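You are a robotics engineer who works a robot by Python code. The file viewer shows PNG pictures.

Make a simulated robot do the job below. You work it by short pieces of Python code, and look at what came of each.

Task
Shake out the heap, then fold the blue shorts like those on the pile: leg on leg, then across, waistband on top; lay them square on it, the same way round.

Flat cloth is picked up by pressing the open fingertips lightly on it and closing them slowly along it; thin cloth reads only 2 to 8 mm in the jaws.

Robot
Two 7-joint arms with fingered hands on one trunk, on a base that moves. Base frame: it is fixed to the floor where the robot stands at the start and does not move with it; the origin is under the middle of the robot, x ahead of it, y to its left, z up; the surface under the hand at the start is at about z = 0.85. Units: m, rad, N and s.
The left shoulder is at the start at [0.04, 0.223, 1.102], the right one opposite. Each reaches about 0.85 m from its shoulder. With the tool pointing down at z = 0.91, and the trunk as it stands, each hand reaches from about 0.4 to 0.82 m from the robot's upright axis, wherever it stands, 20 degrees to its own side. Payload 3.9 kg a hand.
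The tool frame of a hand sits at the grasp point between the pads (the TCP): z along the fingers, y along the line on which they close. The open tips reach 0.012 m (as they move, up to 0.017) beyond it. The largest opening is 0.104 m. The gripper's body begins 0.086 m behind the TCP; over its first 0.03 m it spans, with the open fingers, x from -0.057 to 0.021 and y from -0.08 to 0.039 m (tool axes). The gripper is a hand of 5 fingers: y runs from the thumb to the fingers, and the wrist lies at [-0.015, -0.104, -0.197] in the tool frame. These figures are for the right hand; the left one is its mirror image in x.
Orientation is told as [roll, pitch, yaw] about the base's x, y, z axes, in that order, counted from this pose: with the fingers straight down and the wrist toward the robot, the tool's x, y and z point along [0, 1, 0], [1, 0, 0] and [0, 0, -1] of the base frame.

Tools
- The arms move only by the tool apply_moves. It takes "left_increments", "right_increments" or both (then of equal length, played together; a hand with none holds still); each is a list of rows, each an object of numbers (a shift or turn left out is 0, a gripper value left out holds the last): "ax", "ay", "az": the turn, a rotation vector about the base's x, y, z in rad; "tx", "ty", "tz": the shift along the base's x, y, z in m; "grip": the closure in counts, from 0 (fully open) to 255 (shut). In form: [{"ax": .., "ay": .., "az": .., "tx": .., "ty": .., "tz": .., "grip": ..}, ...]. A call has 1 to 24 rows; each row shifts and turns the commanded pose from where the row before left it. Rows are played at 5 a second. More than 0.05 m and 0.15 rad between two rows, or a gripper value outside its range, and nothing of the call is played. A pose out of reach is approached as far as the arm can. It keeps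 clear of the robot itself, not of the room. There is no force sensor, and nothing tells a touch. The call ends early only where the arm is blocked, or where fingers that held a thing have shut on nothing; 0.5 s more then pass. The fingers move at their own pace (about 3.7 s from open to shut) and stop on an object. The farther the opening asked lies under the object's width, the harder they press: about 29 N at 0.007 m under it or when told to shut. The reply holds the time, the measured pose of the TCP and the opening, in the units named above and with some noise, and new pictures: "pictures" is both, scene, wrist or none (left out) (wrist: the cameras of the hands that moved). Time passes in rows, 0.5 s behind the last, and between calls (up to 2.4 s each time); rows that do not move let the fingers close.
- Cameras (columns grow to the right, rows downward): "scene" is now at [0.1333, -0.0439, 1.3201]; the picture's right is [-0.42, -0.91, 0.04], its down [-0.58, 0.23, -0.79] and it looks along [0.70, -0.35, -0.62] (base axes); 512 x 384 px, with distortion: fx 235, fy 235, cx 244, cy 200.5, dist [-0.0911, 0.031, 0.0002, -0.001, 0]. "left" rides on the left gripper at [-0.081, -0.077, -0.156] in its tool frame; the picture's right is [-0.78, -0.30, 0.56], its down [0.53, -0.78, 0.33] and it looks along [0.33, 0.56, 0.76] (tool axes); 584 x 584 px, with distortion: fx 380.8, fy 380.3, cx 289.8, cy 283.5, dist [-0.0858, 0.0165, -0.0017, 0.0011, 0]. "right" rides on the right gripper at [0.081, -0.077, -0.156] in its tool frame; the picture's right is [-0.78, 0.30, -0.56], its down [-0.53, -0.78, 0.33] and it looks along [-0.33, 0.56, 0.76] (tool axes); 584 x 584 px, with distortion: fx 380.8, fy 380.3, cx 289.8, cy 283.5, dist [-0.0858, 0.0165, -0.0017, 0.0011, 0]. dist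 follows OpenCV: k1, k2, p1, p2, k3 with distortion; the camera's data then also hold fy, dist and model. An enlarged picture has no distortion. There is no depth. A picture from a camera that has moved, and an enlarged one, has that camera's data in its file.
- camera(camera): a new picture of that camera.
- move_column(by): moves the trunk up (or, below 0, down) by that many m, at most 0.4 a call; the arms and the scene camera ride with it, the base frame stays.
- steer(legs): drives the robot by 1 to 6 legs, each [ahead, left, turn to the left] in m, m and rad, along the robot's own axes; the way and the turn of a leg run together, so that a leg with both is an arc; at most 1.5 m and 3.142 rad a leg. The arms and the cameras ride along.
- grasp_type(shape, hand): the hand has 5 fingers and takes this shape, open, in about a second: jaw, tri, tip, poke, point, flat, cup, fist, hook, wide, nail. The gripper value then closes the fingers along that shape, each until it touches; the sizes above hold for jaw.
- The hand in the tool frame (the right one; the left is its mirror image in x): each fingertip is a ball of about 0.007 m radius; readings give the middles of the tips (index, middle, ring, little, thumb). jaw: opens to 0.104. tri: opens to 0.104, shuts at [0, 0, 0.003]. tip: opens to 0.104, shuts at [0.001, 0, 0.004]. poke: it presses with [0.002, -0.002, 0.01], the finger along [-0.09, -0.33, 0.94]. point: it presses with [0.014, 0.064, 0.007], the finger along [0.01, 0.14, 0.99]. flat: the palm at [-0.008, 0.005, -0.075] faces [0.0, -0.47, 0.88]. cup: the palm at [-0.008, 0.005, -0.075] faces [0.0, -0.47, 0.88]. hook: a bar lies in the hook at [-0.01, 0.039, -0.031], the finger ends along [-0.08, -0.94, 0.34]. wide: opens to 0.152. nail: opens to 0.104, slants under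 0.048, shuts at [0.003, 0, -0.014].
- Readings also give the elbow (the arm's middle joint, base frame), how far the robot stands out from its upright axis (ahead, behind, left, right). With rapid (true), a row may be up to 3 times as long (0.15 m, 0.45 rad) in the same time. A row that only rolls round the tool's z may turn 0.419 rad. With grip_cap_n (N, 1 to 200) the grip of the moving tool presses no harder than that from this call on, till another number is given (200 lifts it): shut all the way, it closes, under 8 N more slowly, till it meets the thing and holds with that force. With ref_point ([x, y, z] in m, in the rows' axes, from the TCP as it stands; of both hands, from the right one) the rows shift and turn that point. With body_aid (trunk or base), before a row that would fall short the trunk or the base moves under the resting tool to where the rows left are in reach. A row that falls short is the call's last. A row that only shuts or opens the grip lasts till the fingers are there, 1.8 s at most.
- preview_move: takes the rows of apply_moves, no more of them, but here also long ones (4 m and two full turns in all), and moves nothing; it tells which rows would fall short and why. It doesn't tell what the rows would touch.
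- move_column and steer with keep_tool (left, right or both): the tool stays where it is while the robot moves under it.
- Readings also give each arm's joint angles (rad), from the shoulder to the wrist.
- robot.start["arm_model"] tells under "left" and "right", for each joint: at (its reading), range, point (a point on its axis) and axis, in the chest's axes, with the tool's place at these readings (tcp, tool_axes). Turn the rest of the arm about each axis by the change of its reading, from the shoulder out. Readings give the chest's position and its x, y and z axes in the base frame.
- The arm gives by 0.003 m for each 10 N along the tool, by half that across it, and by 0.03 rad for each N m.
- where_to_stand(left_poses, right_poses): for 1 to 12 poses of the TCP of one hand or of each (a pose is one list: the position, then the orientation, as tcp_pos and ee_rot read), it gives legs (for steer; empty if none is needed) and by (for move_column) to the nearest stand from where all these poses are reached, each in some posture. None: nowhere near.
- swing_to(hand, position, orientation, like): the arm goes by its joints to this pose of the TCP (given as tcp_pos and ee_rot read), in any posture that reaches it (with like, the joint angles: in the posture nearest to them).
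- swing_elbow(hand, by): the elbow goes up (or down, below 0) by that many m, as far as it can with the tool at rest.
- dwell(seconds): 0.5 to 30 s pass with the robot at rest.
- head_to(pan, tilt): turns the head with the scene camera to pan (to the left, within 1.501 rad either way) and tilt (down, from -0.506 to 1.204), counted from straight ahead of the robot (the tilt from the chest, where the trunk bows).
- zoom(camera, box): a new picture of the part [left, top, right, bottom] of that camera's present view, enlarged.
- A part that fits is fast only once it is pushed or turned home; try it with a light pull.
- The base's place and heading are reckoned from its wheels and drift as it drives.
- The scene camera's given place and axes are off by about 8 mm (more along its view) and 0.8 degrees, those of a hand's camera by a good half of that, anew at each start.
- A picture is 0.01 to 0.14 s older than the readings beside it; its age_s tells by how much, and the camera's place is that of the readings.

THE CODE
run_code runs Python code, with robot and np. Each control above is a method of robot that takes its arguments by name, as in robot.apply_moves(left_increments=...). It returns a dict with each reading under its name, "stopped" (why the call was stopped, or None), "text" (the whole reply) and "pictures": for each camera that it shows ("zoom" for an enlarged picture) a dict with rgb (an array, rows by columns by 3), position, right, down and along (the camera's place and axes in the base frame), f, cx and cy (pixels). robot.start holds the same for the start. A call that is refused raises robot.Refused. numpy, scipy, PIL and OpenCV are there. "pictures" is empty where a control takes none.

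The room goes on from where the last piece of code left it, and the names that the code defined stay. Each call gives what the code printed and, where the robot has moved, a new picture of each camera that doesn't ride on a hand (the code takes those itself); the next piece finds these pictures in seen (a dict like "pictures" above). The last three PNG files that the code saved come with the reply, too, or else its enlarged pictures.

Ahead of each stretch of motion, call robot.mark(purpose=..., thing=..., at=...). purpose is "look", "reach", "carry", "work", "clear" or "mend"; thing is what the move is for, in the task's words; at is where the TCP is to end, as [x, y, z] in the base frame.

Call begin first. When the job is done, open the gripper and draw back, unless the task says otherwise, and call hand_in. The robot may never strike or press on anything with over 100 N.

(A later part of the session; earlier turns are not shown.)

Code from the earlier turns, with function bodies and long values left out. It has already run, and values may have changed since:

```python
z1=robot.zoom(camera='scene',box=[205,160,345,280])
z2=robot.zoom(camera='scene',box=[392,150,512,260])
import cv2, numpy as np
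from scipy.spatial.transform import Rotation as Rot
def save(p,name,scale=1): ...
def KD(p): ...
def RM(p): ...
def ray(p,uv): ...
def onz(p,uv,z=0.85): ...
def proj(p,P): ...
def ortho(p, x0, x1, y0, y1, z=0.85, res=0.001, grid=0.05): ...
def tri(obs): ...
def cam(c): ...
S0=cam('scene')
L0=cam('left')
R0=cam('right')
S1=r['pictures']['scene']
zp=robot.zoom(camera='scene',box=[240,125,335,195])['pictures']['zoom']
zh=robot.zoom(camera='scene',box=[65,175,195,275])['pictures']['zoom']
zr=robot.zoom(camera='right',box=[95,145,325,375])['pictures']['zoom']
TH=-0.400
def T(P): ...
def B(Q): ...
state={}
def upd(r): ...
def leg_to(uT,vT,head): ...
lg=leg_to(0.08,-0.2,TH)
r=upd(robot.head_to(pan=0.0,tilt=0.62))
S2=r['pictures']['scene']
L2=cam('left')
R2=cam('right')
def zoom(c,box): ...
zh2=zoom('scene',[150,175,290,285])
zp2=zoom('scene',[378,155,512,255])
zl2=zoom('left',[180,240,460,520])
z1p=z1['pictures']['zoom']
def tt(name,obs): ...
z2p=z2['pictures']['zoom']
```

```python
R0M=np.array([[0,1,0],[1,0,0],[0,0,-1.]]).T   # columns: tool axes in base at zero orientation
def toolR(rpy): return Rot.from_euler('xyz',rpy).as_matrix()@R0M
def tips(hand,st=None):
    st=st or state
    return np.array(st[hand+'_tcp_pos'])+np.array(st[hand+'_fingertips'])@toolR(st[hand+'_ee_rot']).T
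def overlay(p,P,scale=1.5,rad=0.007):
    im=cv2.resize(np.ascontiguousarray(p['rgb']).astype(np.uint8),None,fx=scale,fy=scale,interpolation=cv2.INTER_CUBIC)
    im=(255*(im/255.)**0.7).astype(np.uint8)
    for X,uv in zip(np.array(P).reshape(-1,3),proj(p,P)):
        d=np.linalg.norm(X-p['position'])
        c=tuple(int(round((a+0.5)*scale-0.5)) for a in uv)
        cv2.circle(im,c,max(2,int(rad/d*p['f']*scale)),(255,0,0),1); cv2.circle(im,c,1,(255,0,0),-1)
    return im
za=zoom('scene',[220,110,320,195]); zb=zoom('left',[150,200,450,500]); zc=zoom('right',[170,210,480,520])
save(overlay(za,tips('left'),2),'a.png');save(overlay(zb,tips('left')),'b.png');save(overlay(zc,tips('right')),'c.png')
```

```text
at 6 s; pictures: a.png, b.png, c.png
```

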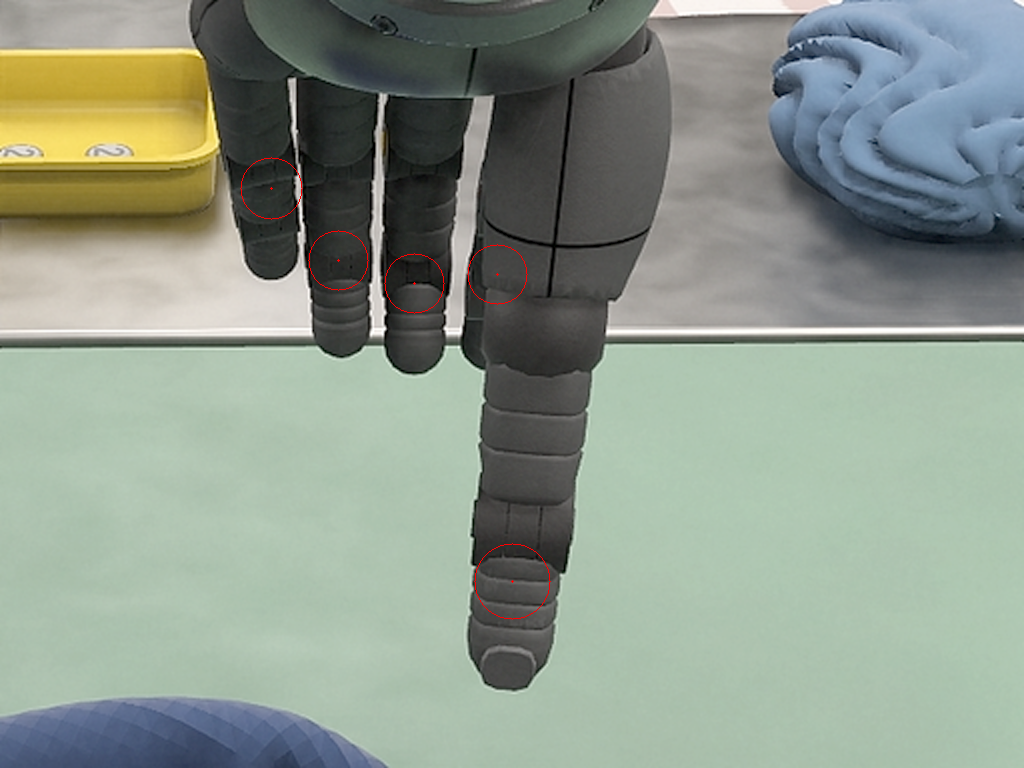

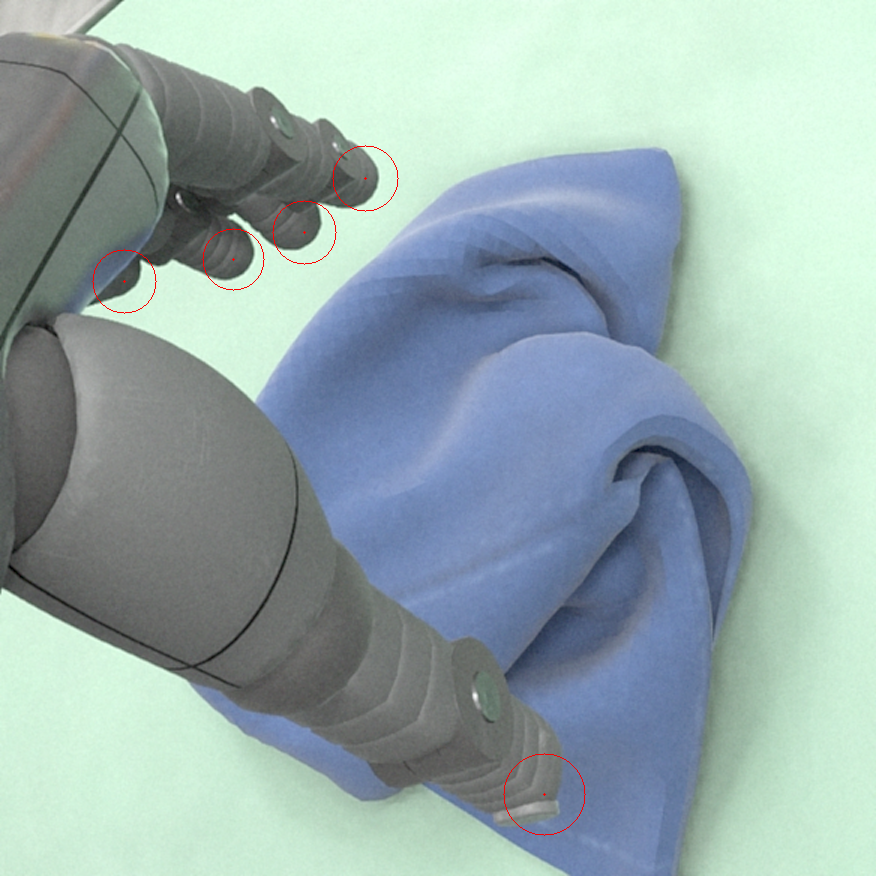

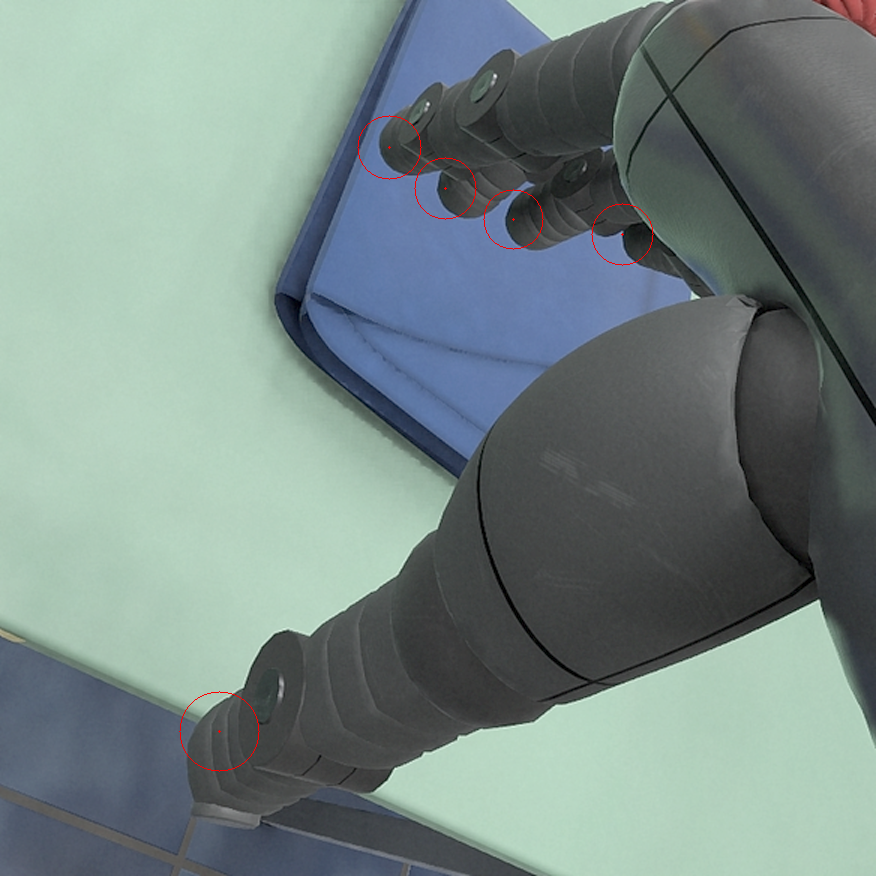

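```python
from scipy.optimize import least_squares
import itertools
# extra sharp views from the present stand
ZS=[zoom('scene',b) for b in ([170,80,340,207],[290,80,460,207],[340,0,510,127],[300,230,500,380],[20,230,220,380])]
ZL=[zoom('left',b) for b in ([0,0,300,300],[130,0,430,300],[0,380,204,584])]
ZR=[zoom('right',b) for b in ([270,0,580,310],[0,330,254,584],[200,380,404,584])]
views=[(S0,'scene',0),(S1,'scene',0),(L0,'left',0),(R0,'right',0),(S2,'scene',1),(L2,'left',1),(R2,'right',1)]
views+=[(p,'scene',1) for p in ZS]+[(p,'left',1) for p in ZL]+[(p,'right',1) for p in ZR]
sift=cv2.SIFT_create(contrastThreshold=0.02)
def feats(p):
    g=cv2.cvtColor(np.ascontiguousarray(p['rgb']).astype(np.uint8),cv2.COLOR_RGB2GRAY)
    k,d=sift.detectAndCompute(g,None); return np.array([a.pt for a in k])-0.25,d
FE=[feats(v[0]) for v in views]
M=[]
bf=cv2.BFMatcher()
for i,j in itertools.combinations(range(len(views)),2):
    pi,pj=views[i][0],views[j][0]
    if np.linalg.norm(pi['position']-pj['position'])<0.02: continue
    ms=[a for a,b in bf.knnMatch(FE[i][1],FE[j][1],k=2) if a.distance<0.75*b.distance]
    n=0
    for a in ms:
        ui,uj=FE[i][0][a.queryIdx],FE[j][0][a.trainIdx]
        X,e=tri([(pi,ui),(pj,uj)])
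        di=(X-pi['position'])@pi['along'];dj=(X-pj['position'])@pj['along']
        if di>0.35 and dj>0.35 and di<5 and X[2]>-0.3 and e[0]/di<0.03: M.append((i,ui,j,uj));n+=1
    if n: print(i,j,views[i][1:],views[j][1:],n,end='; ')
print(len(M))
```

```text
0 1 ('scene', 0) ('scene', 0) 74; 0 2 ('scene', 0) ('left', 0) 2; 0 3 ('scene', 0) ('right', 0) 13; 0 4 ('scene', 0) ('scene', 1) 51; 0 5 ('scene', 0) ('left', 1) 1; 0 6 ('scene', 0) ('right', 1) 2; 0 7 ('scene', 0) ('scene', 1) 2; 0 8 ('scene', 0) ('scene', 1) 3; 0 9 ('scene', 0) ('scene', 1) 20; 0 10 ('scene', 0) ('scene', 1) 1; 0 11 ('scene', 0) ('scene', 1) 5; 0 12 ('scene', 0) ('left', 1) 1; 0 13 ('scene', 0) ('left', 1) 2; 0 15 ('scene', 0) ('right', 1) 1; 0 16 ('scene', 0) ('right', 1) 1; 1 3 ('scene', 0) ('right', 0) 14; 1 4 ('scene', 0) ('scene', 1) 27; 1 6 ('scene', 0) ('right', 1) 3; 1 7 ('scene', 0) ('scene', 1) 3; 1 8 ('scene', 0) ('scene', 1) 6; 1 9 ('scene', 0) ('scene', 1) 2; 1 10 ('scene', 0) ('scene', 1) 1; 1 11 ('scene', 0) ('scene', 1) 1; 1 12 ('scene', 0) ('left', 1) 2; 1 15 ('scene', 0) ('right', 1) 2; 1 16 ('scene', 0) ('right', 1) 4; 1 17 ('scene', 0) ('right', 1) 1; 2 4 ('left', 0) ('scene', 1) 2; 2 5 ('left', 0) ('left', 1) 2; 2 11 ('left', 0) ('scene', 1) 4; 2 14 ('left', 0) ('left', 1) 2; 3 4 ('right', 0) ('scene', 1) 18; 3 5 ('right', 0) ('left', 1) 13; 3 6 ('right', 0) ('right', 1) 12; 3 7 ('right', 0) ('scene', 1) 18; 3 8 ('right', 0) ('scene', 1) 7; 3 10 ('right', 0) ('scene', 1) 1; 3 11 ('right', 0) ('scene', 1) 2; 3 12 ('right', 0) ('left', 1) 13; 3 13 ('right', 0) ('left', 1) 12; 3 15 ('right', 0) ('right', 1) 8; 4 5 ('scene', 1) ('left', 1) 4; 4 6 ('scene', 1) ('right', 1) 13; 4 12 ('scene', 1) ('left', 1) 3; 4 13 ('scene', 1) ('left', 1) 1; 4 15 ('scene', 1) ('right', 1) 13; 4 16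 ('scene', 1) ('right', 1) 2; 5 7 ('left', 1) ('scene', 1) 6; 5 8 ('left', 1) ('scene', 1) 2; 5 11 ('left', 1) ('scene', 1) 1; 6 7 ('right', 1) ('scene', 1) 19; 6 8 ('right', 1) ('scene', 1) 42; 6 9 ('right', 1) ('scene', 1) 22; 6 13 ('right', 1) ('left', 1) 1; 7 12 ('scene', 1) ('left', 1) 10; 7 13 ('scene', 1) ('left', 1) 9; 7 15 ('scene', 1) ('right', 1) 26; 8 13 ('scene', 1) ('left', 1) 1; 8 15 ('scene', 1) ('right', 1) 49; 9 15 ('scene', 1) ('right', 1) 37; 13 15 ('left', 1) ('right', 1) 1; 621
at 6 s; pictures: 036_zoom.png, 037_zoom.png, 038_zoom.png
```

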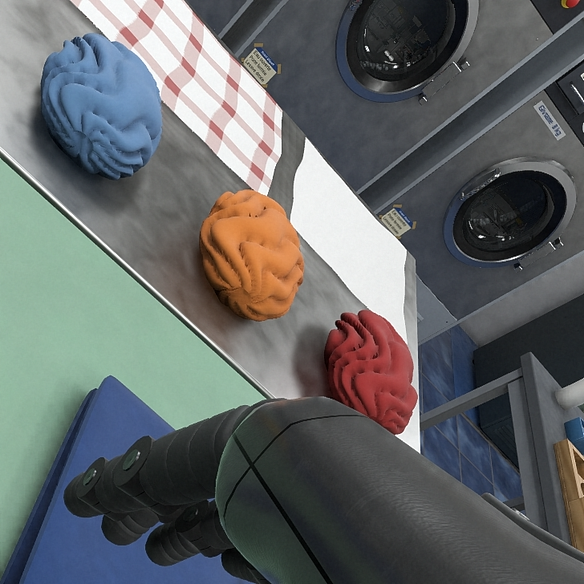

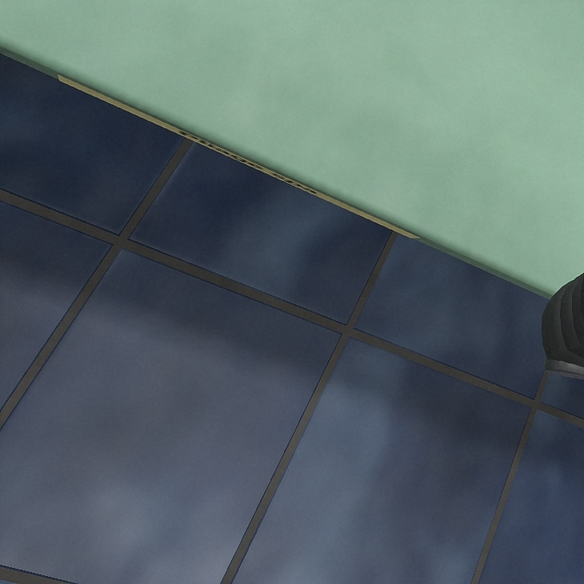

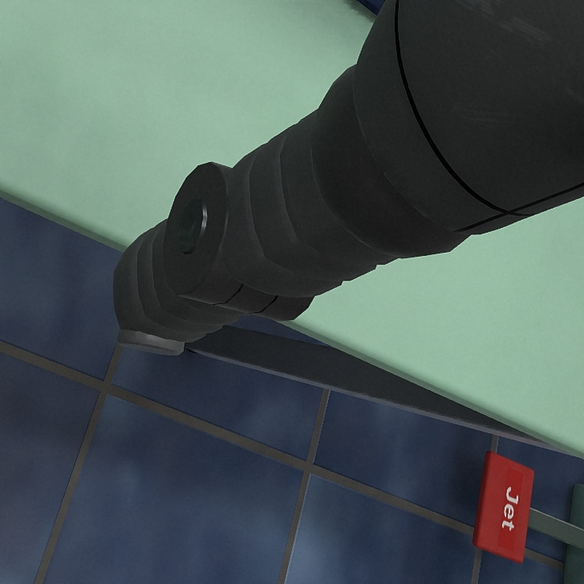

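```python
CI={'scene':0,'left':1,'right':2}
def corr_pose(p,c,st,x):
    o=x[6*CI[c]:6*CI[c]+6]
    Rm=RM(p); pos=np.array(p['position'])+o[:3]@Rm
    Rn=Rot.from_rotvec(o[3:]).as_matrix().T@Rm
    if st==0:
        Rz=Rot.from_rotvec([0,0,x[20]]).as_matrix(); pos=Rz@pos+np.array([x[18],x[19],0]); Rn=Rn@Rz.T
    return pos,Rn
def ncam(p,uv):
    return (ray(p,[uv])@RM(p).T)[0]
manual=[
 [(zr,'right',0,(105,833),1.6),(zh2,'scene',1,(548,710),2),(zl2,'left',1,(652,900),1.6),(zh,'scene',0,(835,637),2),(z1p,'scene',0,(327,329),1)],
 [(zr,'right',0,(192,90),1.6),(zh2,'scene',1,(95,320),2),(zh,'scene',0,(73,530),2),(z1p,'scene',0,(93,179),1)],
 [(zr,'right',0,(605,712),1.6),(zh2,'scene',1,(724,322),2),(zl2,'left',1,(597,412),1.6),(zh,'scene',0,(842,255),2)],
 [(zr,'right',0,(872,685),1.6),(zh2,'scene',1,(870,185),2),(zl2,'left',1,(660,42),1.6),(zh,'scene',0,(880,140),2),(R2,'right',1,(66,87),1)],
 [(zp,'scene',0,(88,243),2),(zp2,'scene',1,(76,124),2),(z2p,'scene',0,(145,91),1),(ZR[0],'right',1,(108,377),1)],
 [(zp,'scene',0,(533,532),2),(zp2,'scene',1,(420,537),2),(z2p,'scene',0,(331,250),1),(zc,'right',1,(312,293),1.5)],
 [(S0,'scene',0,(133.5,294),1),(L0,'left',0,(353.5,456),1),(S2,'scene',1,(40,310),1)],
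 [(S0,'scene',0,(186,153),1),(L0,'left',0,(340,38),1),(R0,'right',0,(257,34),1),(S2,'scene',1,(143,149),1)],
 [(zp,'scene',0,(812,303),2),(zp2,'scene',1,(951,380),2)],[(zp,'scene',0,(895,440),2),(zp2,'scene',1,(998,577),2)],[(zp,'scene',0,(875,546),2),(zp2,'scene',1,(912,673),2)],
]
tl=tips('left');tr_=tips('right')
known=[(za,'scene',1,(415,344),2,tl[1]),(za,'scene',1,(341,327),2,tl[2]),(za,'scene',1,(270,251),2,tl[3]),(za,'scene',1,(511,645),2,tl[4]),
 (zb,'left',1,(350,180),1.5,tl[0]),(zb,'left',1,(294,223),1.5,tl[1]),(zb,'left',1,(227,252),1.5,tl[2]),(zb,'left',1,(525,780),1.5,tl[4]),
 (zc,'right',1,(407,147),1.5,tr_[0]),(zc,'right',1,(465,190),1.5,tr_[1]),(zc,'right',1,(533,222),1.5,tr_[2]),(zc,'right',1,(227,770),1.5,tr_[4])]
MN=[(i,ncam(views[i][0],ui),j,ncam(views[j][0],uj)) for i,ui,j,uj in M if not(i==0 and j==1)]
mi=np.array([m[0] for m in MN]);mj=np.array([m[2] for m in MN]);ni=np.array([m[1] for m in MN]);nj=np.array([m[3] for m in MN])
manN=[[(p,c,s,ncam(p,np.array(uv)/k)) for p,c,s,uv,k in o] for o in manual]
knN=[(p,c,s,ncam(p,np.array(uv)/k),X) for p,c,s,uv,k,X in known]
def res(x,ret=False):
    PP=[corr_pose(p,c,s,x) for p,c,s in views]; pos=np.array([a for a,b in PP]);Rs=np.array([b for a,b in PP])
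    di=np.einsum('ni,nij->nj',ni,Rs[mi]);dj=np.einsum('ni,nij->nj',nj,Rs[mj]);b=pos[mj]-pos[mi];b/=np.linalg.norm(b,axis=1,keepdims=True)
    e=np.einsum('ni,ni->n',np.cross(di,dj),b)/np.sqrt(np.sum(np.cross(b,di)**2,1)+np.sum(np.cross(b,dj)**2,1))
    out=[e/0.004]; Xs=[]
    for o in manN:
        A=np.zeros((3,3));bb=np.zeros(3);L=[]
        for p,c,s,n in o:
            po,Rn=corr_pose(p,c,s,x);d=n@Rn;Mx=np.eye(3)-np.outer(d,d);A+=Mx;bb+=Mx@po;L.append((Mx,po))
        X=np.linalg.solve(A,bb); rr=[Mx@(X-po) for Mx,po in L]; Xs.append((T(X),np.round([np.linalg.norm(a) for a in rr],4)))
        out+= [a/0.0015 for a in rr]
    ke=[]
    for p,c,s,n,X in knN:
        po,Rn=corr_pose(p,c,s,x);d=n@Rn;q=X-po;a=q-d*(q@d);out.append(a/0.002);ke.append(np.linalg.norm(a))
    sig=np.r_[[0.006,0.006,0.009],[0.011]*3,[0.0035,0.0035,0.005],[0.006]*3,[0.0035,0.0035,0.005],[0.006]*3,0.005,0.005,0.008]
    out.append(x/sig)
    if ret: return e,Xs,ke
    return np.concatenate(out)
sol=least_squares(res,np.zeros(21),loss='cauchy',f_scale=1.5,x_scale=0.01)
CAL=sol.x;print(CAL[:18].reshape(3,6),CAL[18:])
e,Xs,ke=res(CAL,True);print(np.median(abs(e)),np.round(ke,4))
for a in Xs: print(a)
```

```text
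[[-0.0006 -0.0057 -0.0069  0.0146 -0.0026  0.0038]
 [ 0.0018  0.0004 -0.0069  0.001   0.0077 -0.0031]
 [-0.002  -0.0005  0.0089  0.0002 -0.0053  0.0001]] [-0.0005 -0.0014  0.0063]
0.0008079640819780338 [0.0008 0.0005 0.0017 0.0007 0.0004 0.0019 0.0017 0.0019 0.0001 0.0002
 0.0004 0.0008]
(array([ 0.5  , -0.151,  0.857]), array([0.0003, 0.0022, 0.0019, 0.0005, 0.0007]))
(array([0.6727, 0.0412, 0.8597]), array([0.0001, 0.0005, 0.0009, 0.0005]))
(array([ 0.6238, -0.2117,  0.9084]), array([0.0006, 0.0006, 0.0003, 0.0004]))
(array([ 0.7574, -0.2789,  0.8571]), array([0.0011, 0.0008, 0.0002, 0.0018, 0.0004]))
(array([ 0.889 , -0.6903,  0.8941]), array([0.0003, 0.0008, 0.0006, 0.0006]))
(array([ 0.6194, -0.6883,  0.8915]), array([0.0007, 0.0003, 0.0006, 0.0001]))
(array([0.4204, 0.2341, 0.8475]), array([0.0015, 0.002 , 0.0006]))
(array([1.1054, 0.2337, 0.8544]), array([0.0029, 0.0023, 0.0035, 0.0037]))
(array([ 0.6793, -0.9146,  0.911 ]), array([0.0027, 0.0027]))
(array([ 0.5887, -0.8572,  0.9028]), array([0.0019, 0.0019]))
(array([ 0.5825, -0.8563,  0.8583]), array([0.0017, 0.0017]))
at 6 s; pictures: none, as the robot has not moved
```

```python
def fix(p,c,st=1):
    pos,Rn=corr_pose(p,c,st,CAL); q=dict(p); q['position']=pos; q['right'],q['down'],q['along']=Rn; return q
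def cam(c): return fix(robot.camera(camera=c)['pictures'][c],c)
def zoom(c,box): return fix(robot.zoom(camera=c,box=[int(b) for b in box])['pictures']['zoom'],c)
fzr=fix(zr,'right',0);fzh=fix(zh,'scene',0);fz1=fix(z1p,'scene',0);fzh2=fix(zh2,'scene');fzl2=fix(zl2,'left');fzp2=fix(zp2,'scene');fzp=fix(zp,'scene',0)
tt('bulge',[(fzr,(250,72),1.6),(fzh2,(116,268),2),(fzh,(82,455),2),(fz1,(103,155),1)])
tt('seam x band',[(fzr,(228,125),1.6),(fzh2,(140,275),2),(fzh,(135,437),2)])
tt('seam mid',[(fzr,(310,350),1.6),(fzh2,(320,348),2),(fzh,(390,445),2)])
tt('near bulge',[(fzr,(92,425),1.6),(fzh2,(270,533),2),(fzh,(452,626),2),(fz1,(197,263),1),(fzl2,(318,777),1.6)])
tt('bump',[(fzr,(365,84),1.6),(fzh,(125,385),2),(fz1,(122,135),1)])
tt('dimple',[(fzr,(762,500),1.6),(fzh,(688,140),2),(fz1,(326,113),1),(fzh2,(672,145),2),(fzl2,(512,162),1.6)])
tt('crease',[(fzr,(525,467),1.6),(fzh,(598,292),2),(fzh2,(518,268),2)])
def orthoT(p,u0,u1,v0,v1,z=0.855,res=0.001,grid=0.05,gam=0.75):
    q=dict(p);q['position']=T(p['position'])
    for k in('right','down','along'):q[k]=T(p[k])
    q['rgb']=(255*(np.asarray(p['rgb'])/255.)**gam).astype(np.uint8)
    return ortho(q,u0,u1,v0,v1,z,res,grid)
save(orthoT(fzp2,0.5,0.95,-1.05,-0.6,z=0.895,res=0.0006),'a.png')
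save(orthoT(fzr,0.45,0.85,-0.33,0.12,z=0.89,res=0.0006),'b.png')
def bright(p,g=0.6): return (255*(np.asarray(p['rgb'])/255.)**g).astype(np.uint8)
zq=zoom('scene',[155,190,215,250]); save(bright(zq),'c.png',2)
print(T(onz(fix(S2,'scene'),[(40,310),(250,313),(500,308),(143,149),(300,147),(490,149)],0.85)))
```

```text
bulge [0.6827 0.0311 0.8805] [0.0003 0.0014 0.0013 0.0009]
seam x band [0.6504 0.0088 0.905 ] [0.0037 0.0018 0.0043]
seam mid [ 0.642  -0.0567  0.8742] [0.0045 0.0009 0.0044]
near bulge [ 0.5671 -0.0494  0.862 ] [0.003  0.0019 0.0018 0.0038 0.0044]
bump [0.723  0.0149 0.8746] [0.0004 0.0008 0.0009]
dimple [ 0.7427 -0.1967  0.8885] [0.0053 0.0065 0.0027 0.0067 0.0195]
crease [ 0.6641 -0.1329  0.8959] [0.0006 0.0003 0.0005]
[[ 0.4196  0.2312  0.85  ]
 [ 0.4246 -0.2086  0.85  ]
 [ 0.4254 -0.7341  0.85  ]
 [ 1.1113  0.2408  0.85  ]
 [ 1.1208 -0.4303  0.85  ]
 [ 1.1271 -1.3016  0.85  ]]
at 6 s; pictures: a.png, b.png, c.png
```

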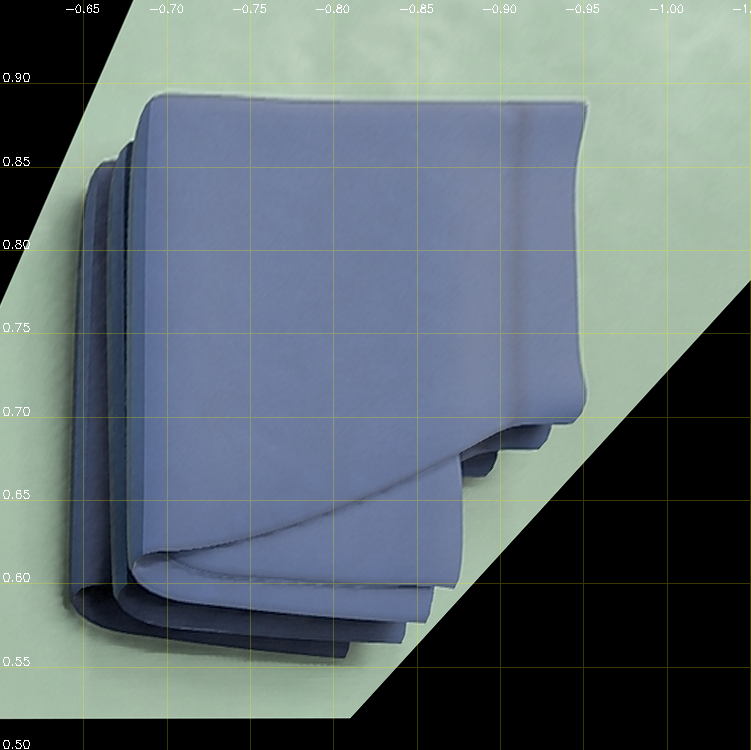

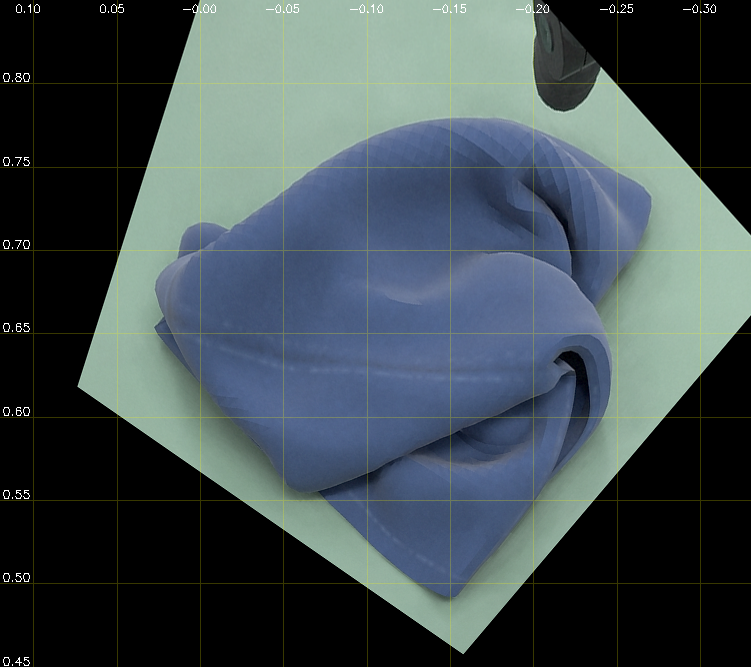

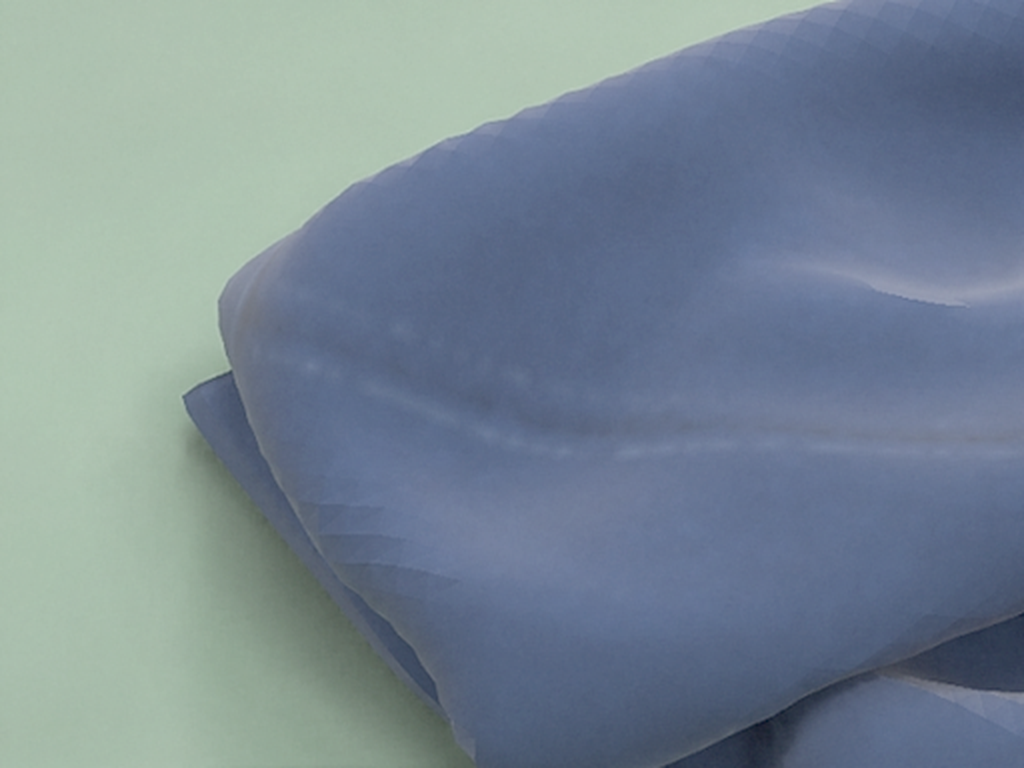

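```python
from scipy.spatial.transform import Slerp
from scipy.interpolate import CubicSpline, PchipInterpolator
RT=Rot.from_rotvec([0,0,TH])
def ori(yaw=0,pitch=0,roll=0):
    "orientation (deg) in the table frame, as a turn from the fingers-down pose; pitch>0 points the fingers away from the wrist"
    return Rot.from_euler('xyz',[np.radians(roll),-np.radians(pitch),np.radians(yaw)])
def cur(hand): return T(state[hand+'_tcp_pos']), RT.inv()*Rot.from_euler('xyz',state[hand+'_ee_rot'])
GR={'left':0,'right':0}
def g_of(w): return float(np.clip(255*(1-w/0.104),0,255))
def ease(n,k=1.0):
    t=np.arange(n+1)/n; return (1-k)*t+k*(0.5-0.5*np.cos(np.pi*t))
def path(hand,wps,n,k=0.7,start=None,ts=None):
    "wps: list of (pos,rot|None,grip|None); smooth path of n rows"
    p0,r0=start or cur(hand)
    P=[np.array(p0)];Rs=[r0];G=[GR[hand]]
    for w in wps:
        P.append(np.array(w[0],float));Rs.append(w[1] if len(w)>1 and w[1] is not None else Rs[-1]);G.append(w[2] if len(w)>2 and w[2] is not None else G[-1])
    P=np.array(P)
    if ts is None:
        d=[max(np.linalg.norm(P[i+1]-P[i]),(Rs[i+1]*Rs[i].inv()).magnitude()/3,1e-3) for i in range(len(P)-1)]
        s=np.r_[0,np.cumsum(d)];s/=s[-1]
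    else: s=np.r_[0,ts]
    t=np.clip(ease(n,k),0,1)
    pos=PchipInterpolator(s,P)(t) if len(P)>2 else P[0]+t[:,None]*(P[1]-P[0])
    rr=Slerp(s,Rot.concatenate(Rs))(t); gg=np.interp(t,s,G)
    return pos,rr,gg
def rows_of(pos,rr,gg=None):
    rows=[]
    for i in range(1,len(pos)):
        d=B(pos[i]-pos[i-1]); a=B((rr[i]*rr[i-1].inv()).as_rotvec())
        row=dict(tx=float(d[0]),ty=float(d[1]),tz=float(d[2]),ax=float(a[0]),ay=float(a[1]),az=float(a[2]))
        if gg is not None and (abs(gg[i]-gg[i-1])>1e-6): row['grip']=int(round(gg[i]))
        rows.append(row)
    return rows
def mx(rows): return (round(max(np.linalg.norm([r.get('tx',0),r.get('ty',0),r.get('tz',0)]) for r in rows),4),round(max(np.linalg.norm([r.get('ax',0),r.get('ay',0),r.get('az',0)]) for r in rows),3))
def show():
    for h in('left','right'):
        p,r=cur(h);e=np.degrees(r.as_euler('xyz'));print(h,p,'yaw %.1f pitch %.1f roll %.1f'%(e[2],-e[1],e[0]),'w',state[h+'_width'],'q',state[h+'_joint angles'],'elb',T(state[h+'_elbow']))
    x,y,hd=state['robot x, y, heading'];print('base',T([x,y,0])[:2],round(hd-TH,3),'chest',T(state['chest position']),state['trunk travel left (down, up)'],'stopped',state['stopped'],'t',state['clock'])
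def kw(L,R):
    a={}
    if L is not None:a['left_increments']=L
    if R is not None:a['right_increments']=R
    return a
def prev(L=None,R=None):
    t=robot.preview_move(**kw(L,R))['text']; print('\n'.join(l for l in t.split('\n') if 'fingertips at' not in l),[mx(x) for x in(L,R) if x]); return t
def go(L=None,R=None,quiet=False,**k):
    r=upd(robot.apply_moves(**kw(L,R),**k))
    for h,rows in(('left',L),('right',R)):
        for row in rows or []:
            if 'grip' in row: GR[h]=row['grip']
    extra=[l for l in r['text'].split('\n') if ':' not in l or l.split(':')[0] not in r]
    if extra: print(extra)
    if not quiet: show()
    return r
def mark(purpose,thing,at): robot.mark(purpose=purpose,thing=thing,at=[float(a) for a in B(at)])
show()
L=rows_of(*path('left',[((0.645,-0.05,1.03),ori(0),g_of(0.085)),((0.662,-0.003,0.95),ori(0),g_of(0.075))],10))
t=prev(L)
mark('reach','waistband of the blue shorts',(0.662,-0.003,0.882))
r=go(L)
L3=cam('left');save(bright(L3,0.9),'a.png',1.6)
```

```text
left [ 0.5841 -0.2403  1.1046] yaw 0.5 pitch -0.1 roll 0.0 w 0.1038 q [2.039, 0.173, -1.382, 1.543, 1.29, -1.696, 1.328] elb [0.423  0.0627 1.222 ]
right [ 0.4409 -0.584   1.1692] yaw 0.6 pitch -0.2 roll 0.2 w 0.1038 q [2.663, 1.41, -1.669, 1.967, 1.719, -1.772, 0.569] elb [ 0.1673 -0.7424  1.162 ]
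base [ 0.0793 -0.1994] 0.012 chest [ 0.083  -0.2019  1.106 ] [-0.222, 0.169] stopped None t 5.6
every row is in reach [(np.float64(0.0415), np.float64(0.002))]
left [ 0.6609 -0.0027  0.951 ] yaw -0.1 pitch -0.1 roll -0.1 w 0.0759 q [1.723, 0.791, -1.487, 1.735, 1.096, -1.302, 0.984] elb [0.3624 0.2444 1.115 ]
right [ 0.4409 -0.5838  1.1693] yaw 0.6 pitch -0.2 roll 0.2 w 0.1038 q [2.663, 1.412, -1.667, 1.965, 1.719, -1.773, 0.565] elb [ 0.1673 -0.7424  1.161 ]
base [ 0.0793 -0.1994] 0.012 chest [ 0.0832 -0.2006  1.1054] [-0.222, 0.169] stopped None t 8.8
at 9 s; pictures: scene, a.png
```

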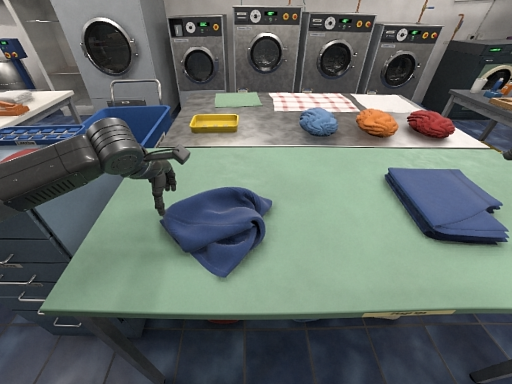

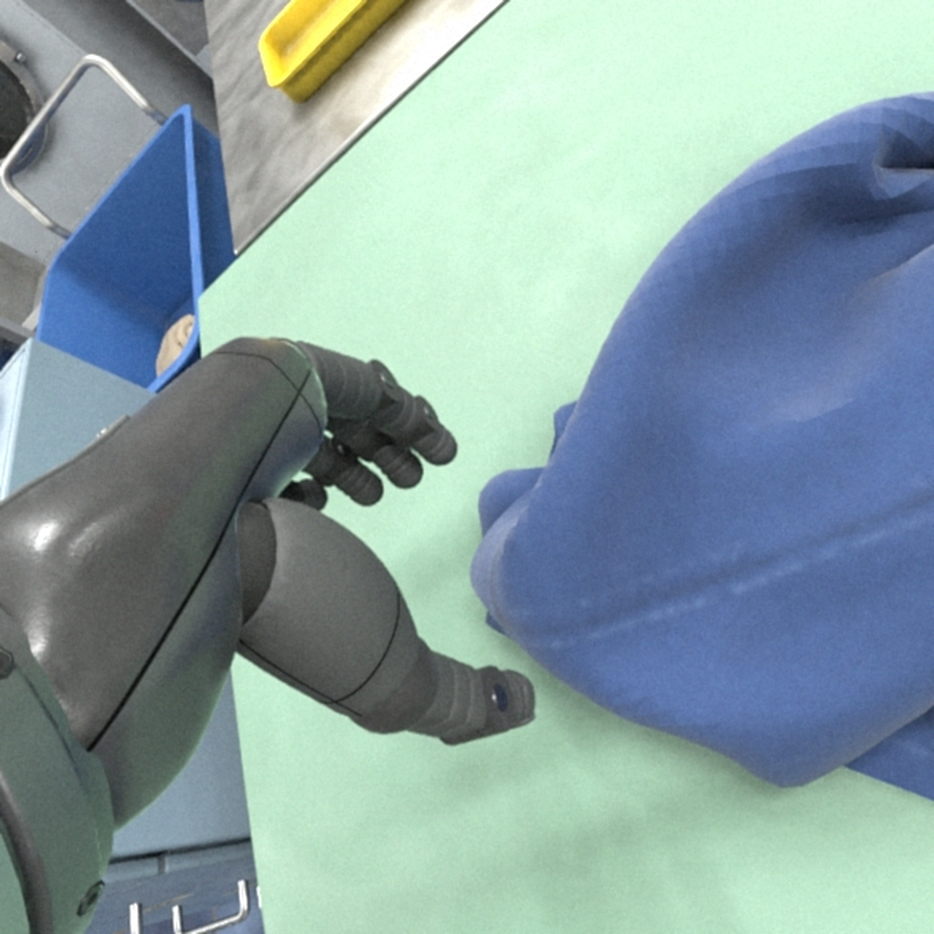

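```python
zl3=zoom('left',[270,230,480,440])
print(state['left_fingertips'])
tt('bulge',[(L3,(472,570),1.6),(fzh2,(116,268),2),(fzh,(82,455),2)])
tt('bump',[(L3,(485,485),1.6),(fzh,(125,385),2),(fzr,(365,84),1.6)])
tt('near bulge',[(L3,(788,786),1.6),(fzh2,(270,533),2),(fzr,(92,425),1.6)])
tp=tips('left')+B([0.002,-0.004,-0.069])
save(overlay(zl3,tp,1.5),'a.png'); save(overlay(fzh2,tp,2),'b.png'); save(overlay(fzr,tp,1.5),'c.png')
```

```text
[[-0.006, 0.0451, 0.0046], [0.0105, 0.0451, 0.0043], [0.0276, 0.0453, -0.0004], [0.0426, 0.0461, -0.0142], [0.0004, -0.0463, 0.0027]]
bulge [0.6929 0.0333 0.8722] [0.0014 0.0032 0.0019]
bump [0.7322 0.0162 0.8662] [0.0034 0.001  0.0034]
near bulge [ 0.5684 -0.0483  0.8604] [0.001  0.0024 0.0022]
at 9 s; pictures: a.png, b.png, c.png
```

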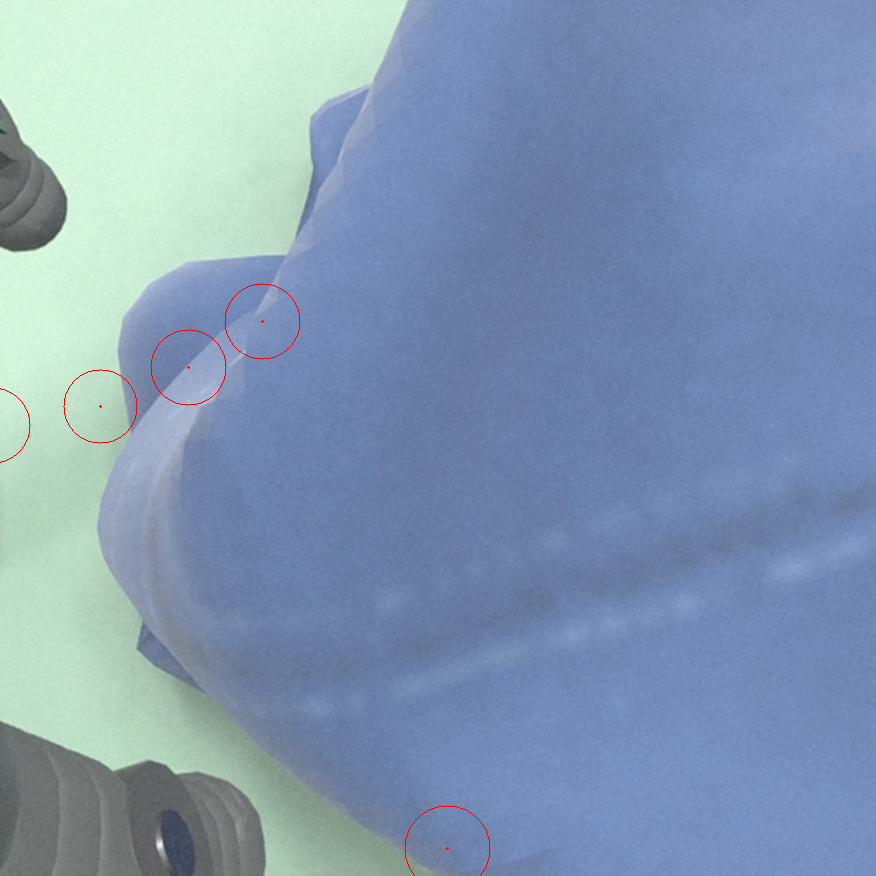

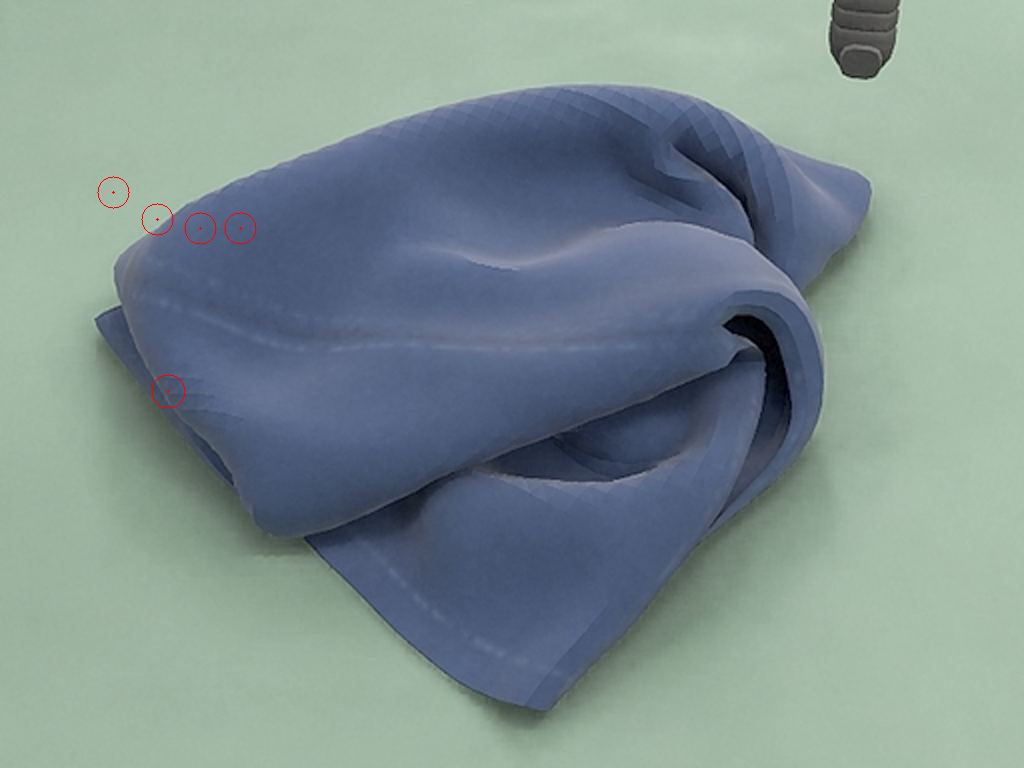

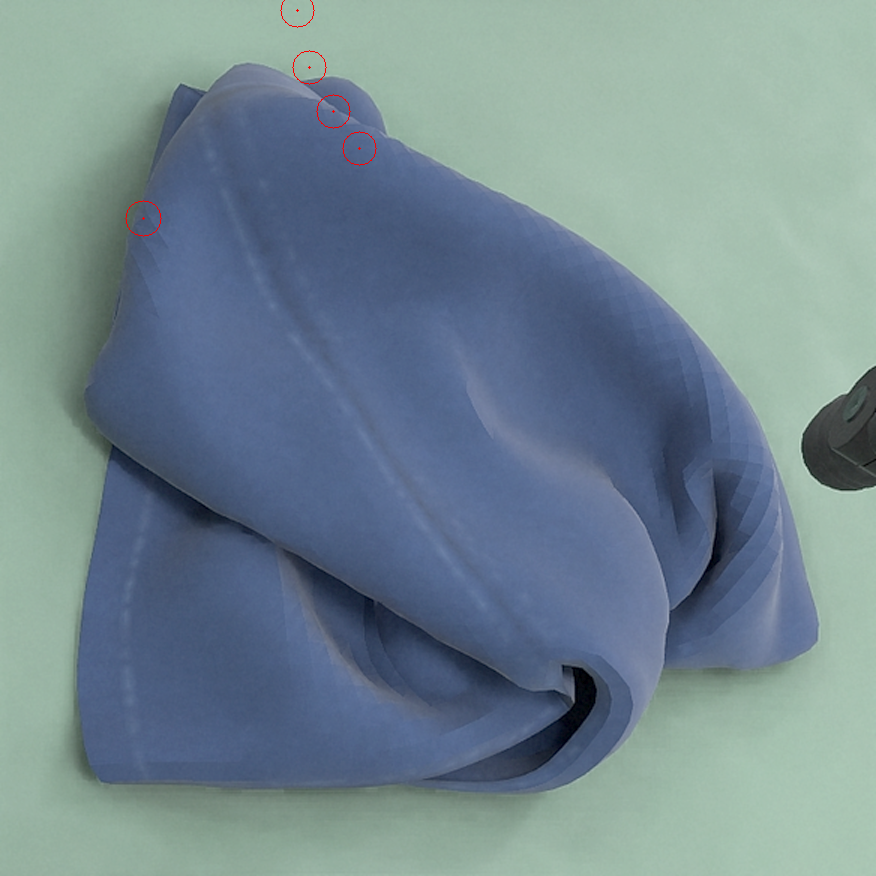

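```python
L=rows_of(*path('left',[((0.666,-0.003,0.880),ori(0))],5,k=0.8))
L+=[dict(grip=160),dict(grip=255),dict(grip=255)]
r=go(L)
print(state['left_fingertips'])
save(bright(cam('left'),0.9),'a.png',1.5)
save(bright(zoom('scene',[120,150,280,290]),0.8),'b.png',2)
```

```text
left [ 0.666  -0.0024  0.8809] yaw 0.0 pitch -0.1 roll -0.1 w 0.0141 q [1.588, 0.785, -1.522, 1.721, 0.967, -1.196, 1.031] elb [0.3628 0.2435 1.081 ]
right [ 0.4408 -0.5838  1.1693] yaw 0.6 pitch -0.1 roll 0.2 w 0.1038 q [2.663, 1.412, -1.667, 1.965, 1.719, -1.773, 0.565] elb [ 0.1673 -0.7424  1.161 ]
base [ 0.0793 -0.1994] 0.012 chest [ 0.0832 -0.2006  1.1054] [-0.222, 0.169] stopped None t 12.0
[[-0.006, 0.0137, 0.0028], [0.0109, 0.0102, 0.0018], [0.0263, 0.0112, -0.0001], [0.0431, 0.0136, -0.0124], [-0.0033, -0.0033, -0.0013]]
at 13 s; pictures: scene, a.png, b.png
```

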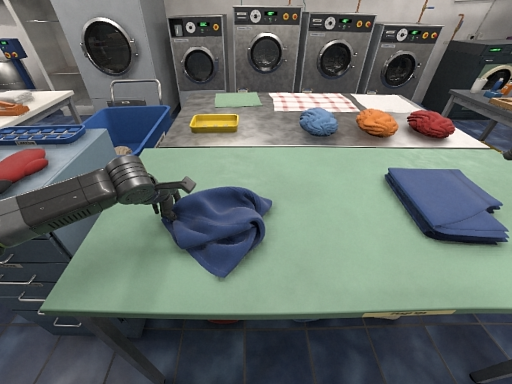

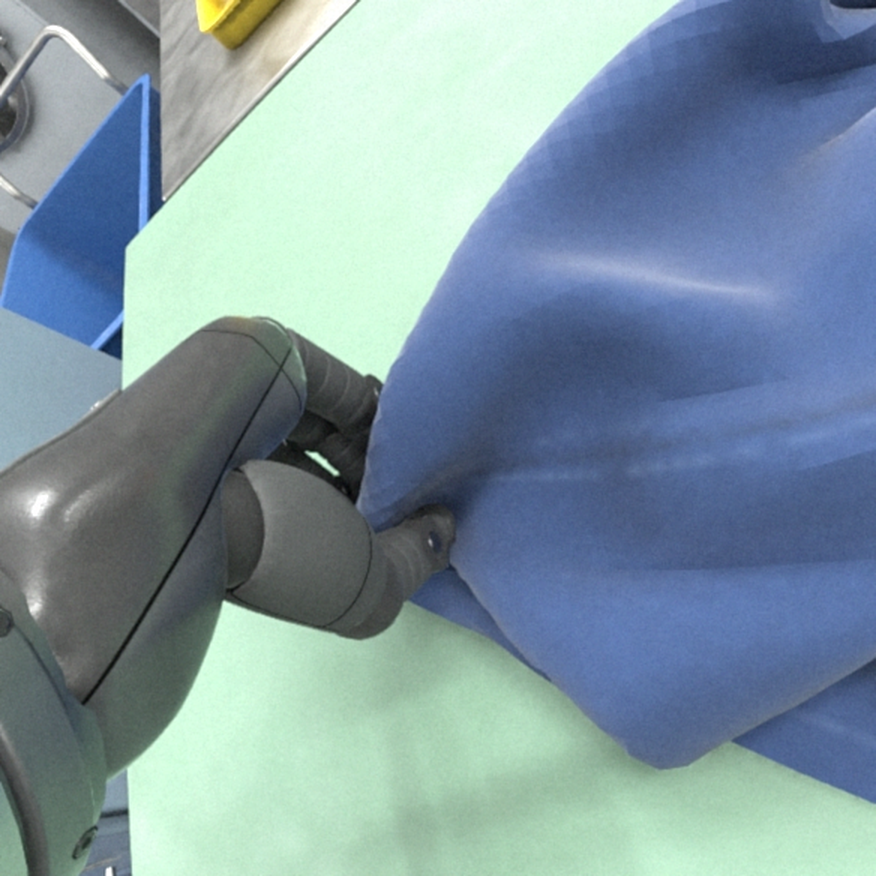

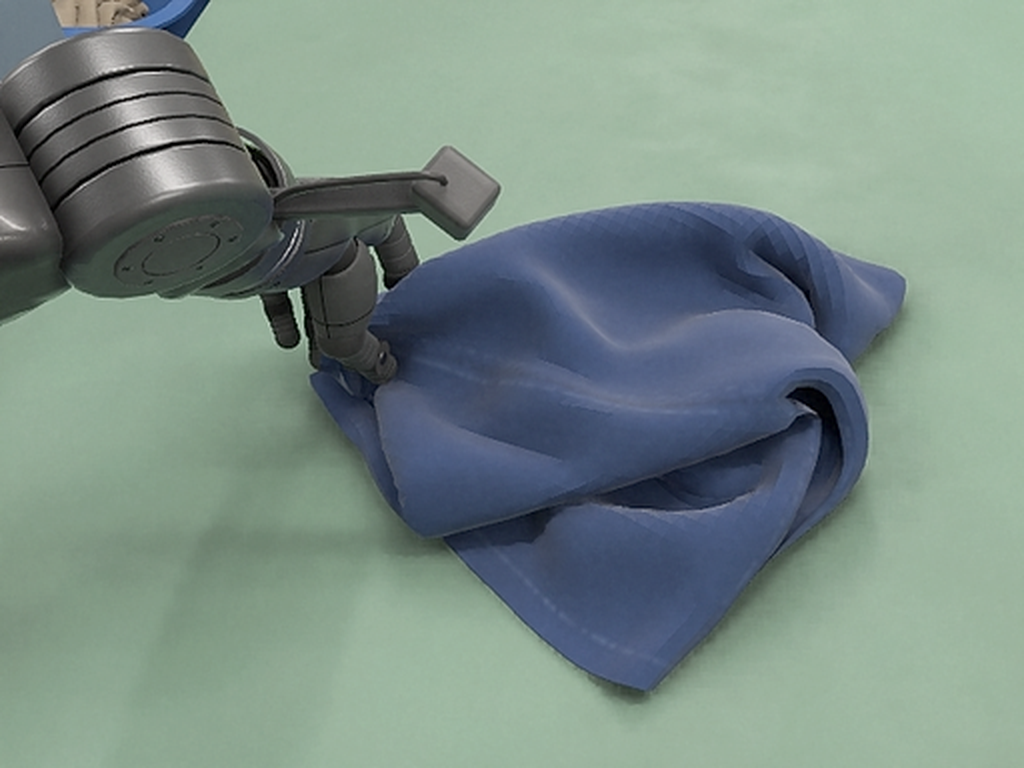

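```python
L=rows_of(*path('left',[((0.665,-0.03,1.02),ori(-3,5)),((0.655,-0.10,1.25),ori(-12,28)),((0.65,-0.14,1.47),ori(-20,55))],20,k=0.6))
t=prev(L)
if 'every row' in t:
    mark('work','shake out the blue shorts',(0.65,-0.14,1.47))
    r=go(L)
    save(bright(cam('left'),0.9),'a.png',1.3);save(bright(cam('right'),0.8),'b.png',1.3)
```

```text
every row is in reach [(np.float64(0.0407), np.float64(0.084))]
left [ 0.6502 -0.1388  1.4694] yaw -19.6 pitch 55.1 roll -0.1 w 0.0 q [2.279, 0.442, -1.105, 1.354, 0.997, -1.084, 0.717] elb [0.3635 0.1494 1.283 ]
right [ 0.441  -0.5839  1.1693] yaw 0.6 pitch -0.1 roll 0.2 w 0.1038 q [2.662, 1.412, -1.669, 1.967, 1.717, -1.77, 0.567] elb [ 0.1673 -0.7424  1.161 ]
base [ 0.0793 -0.1994] 0.012 chest [ 0.0829 -0.2011  1.1065] [-0.222, 0.169] stopped None t 19.1
at 20 s; pictures: scene, a.png, b.png
```

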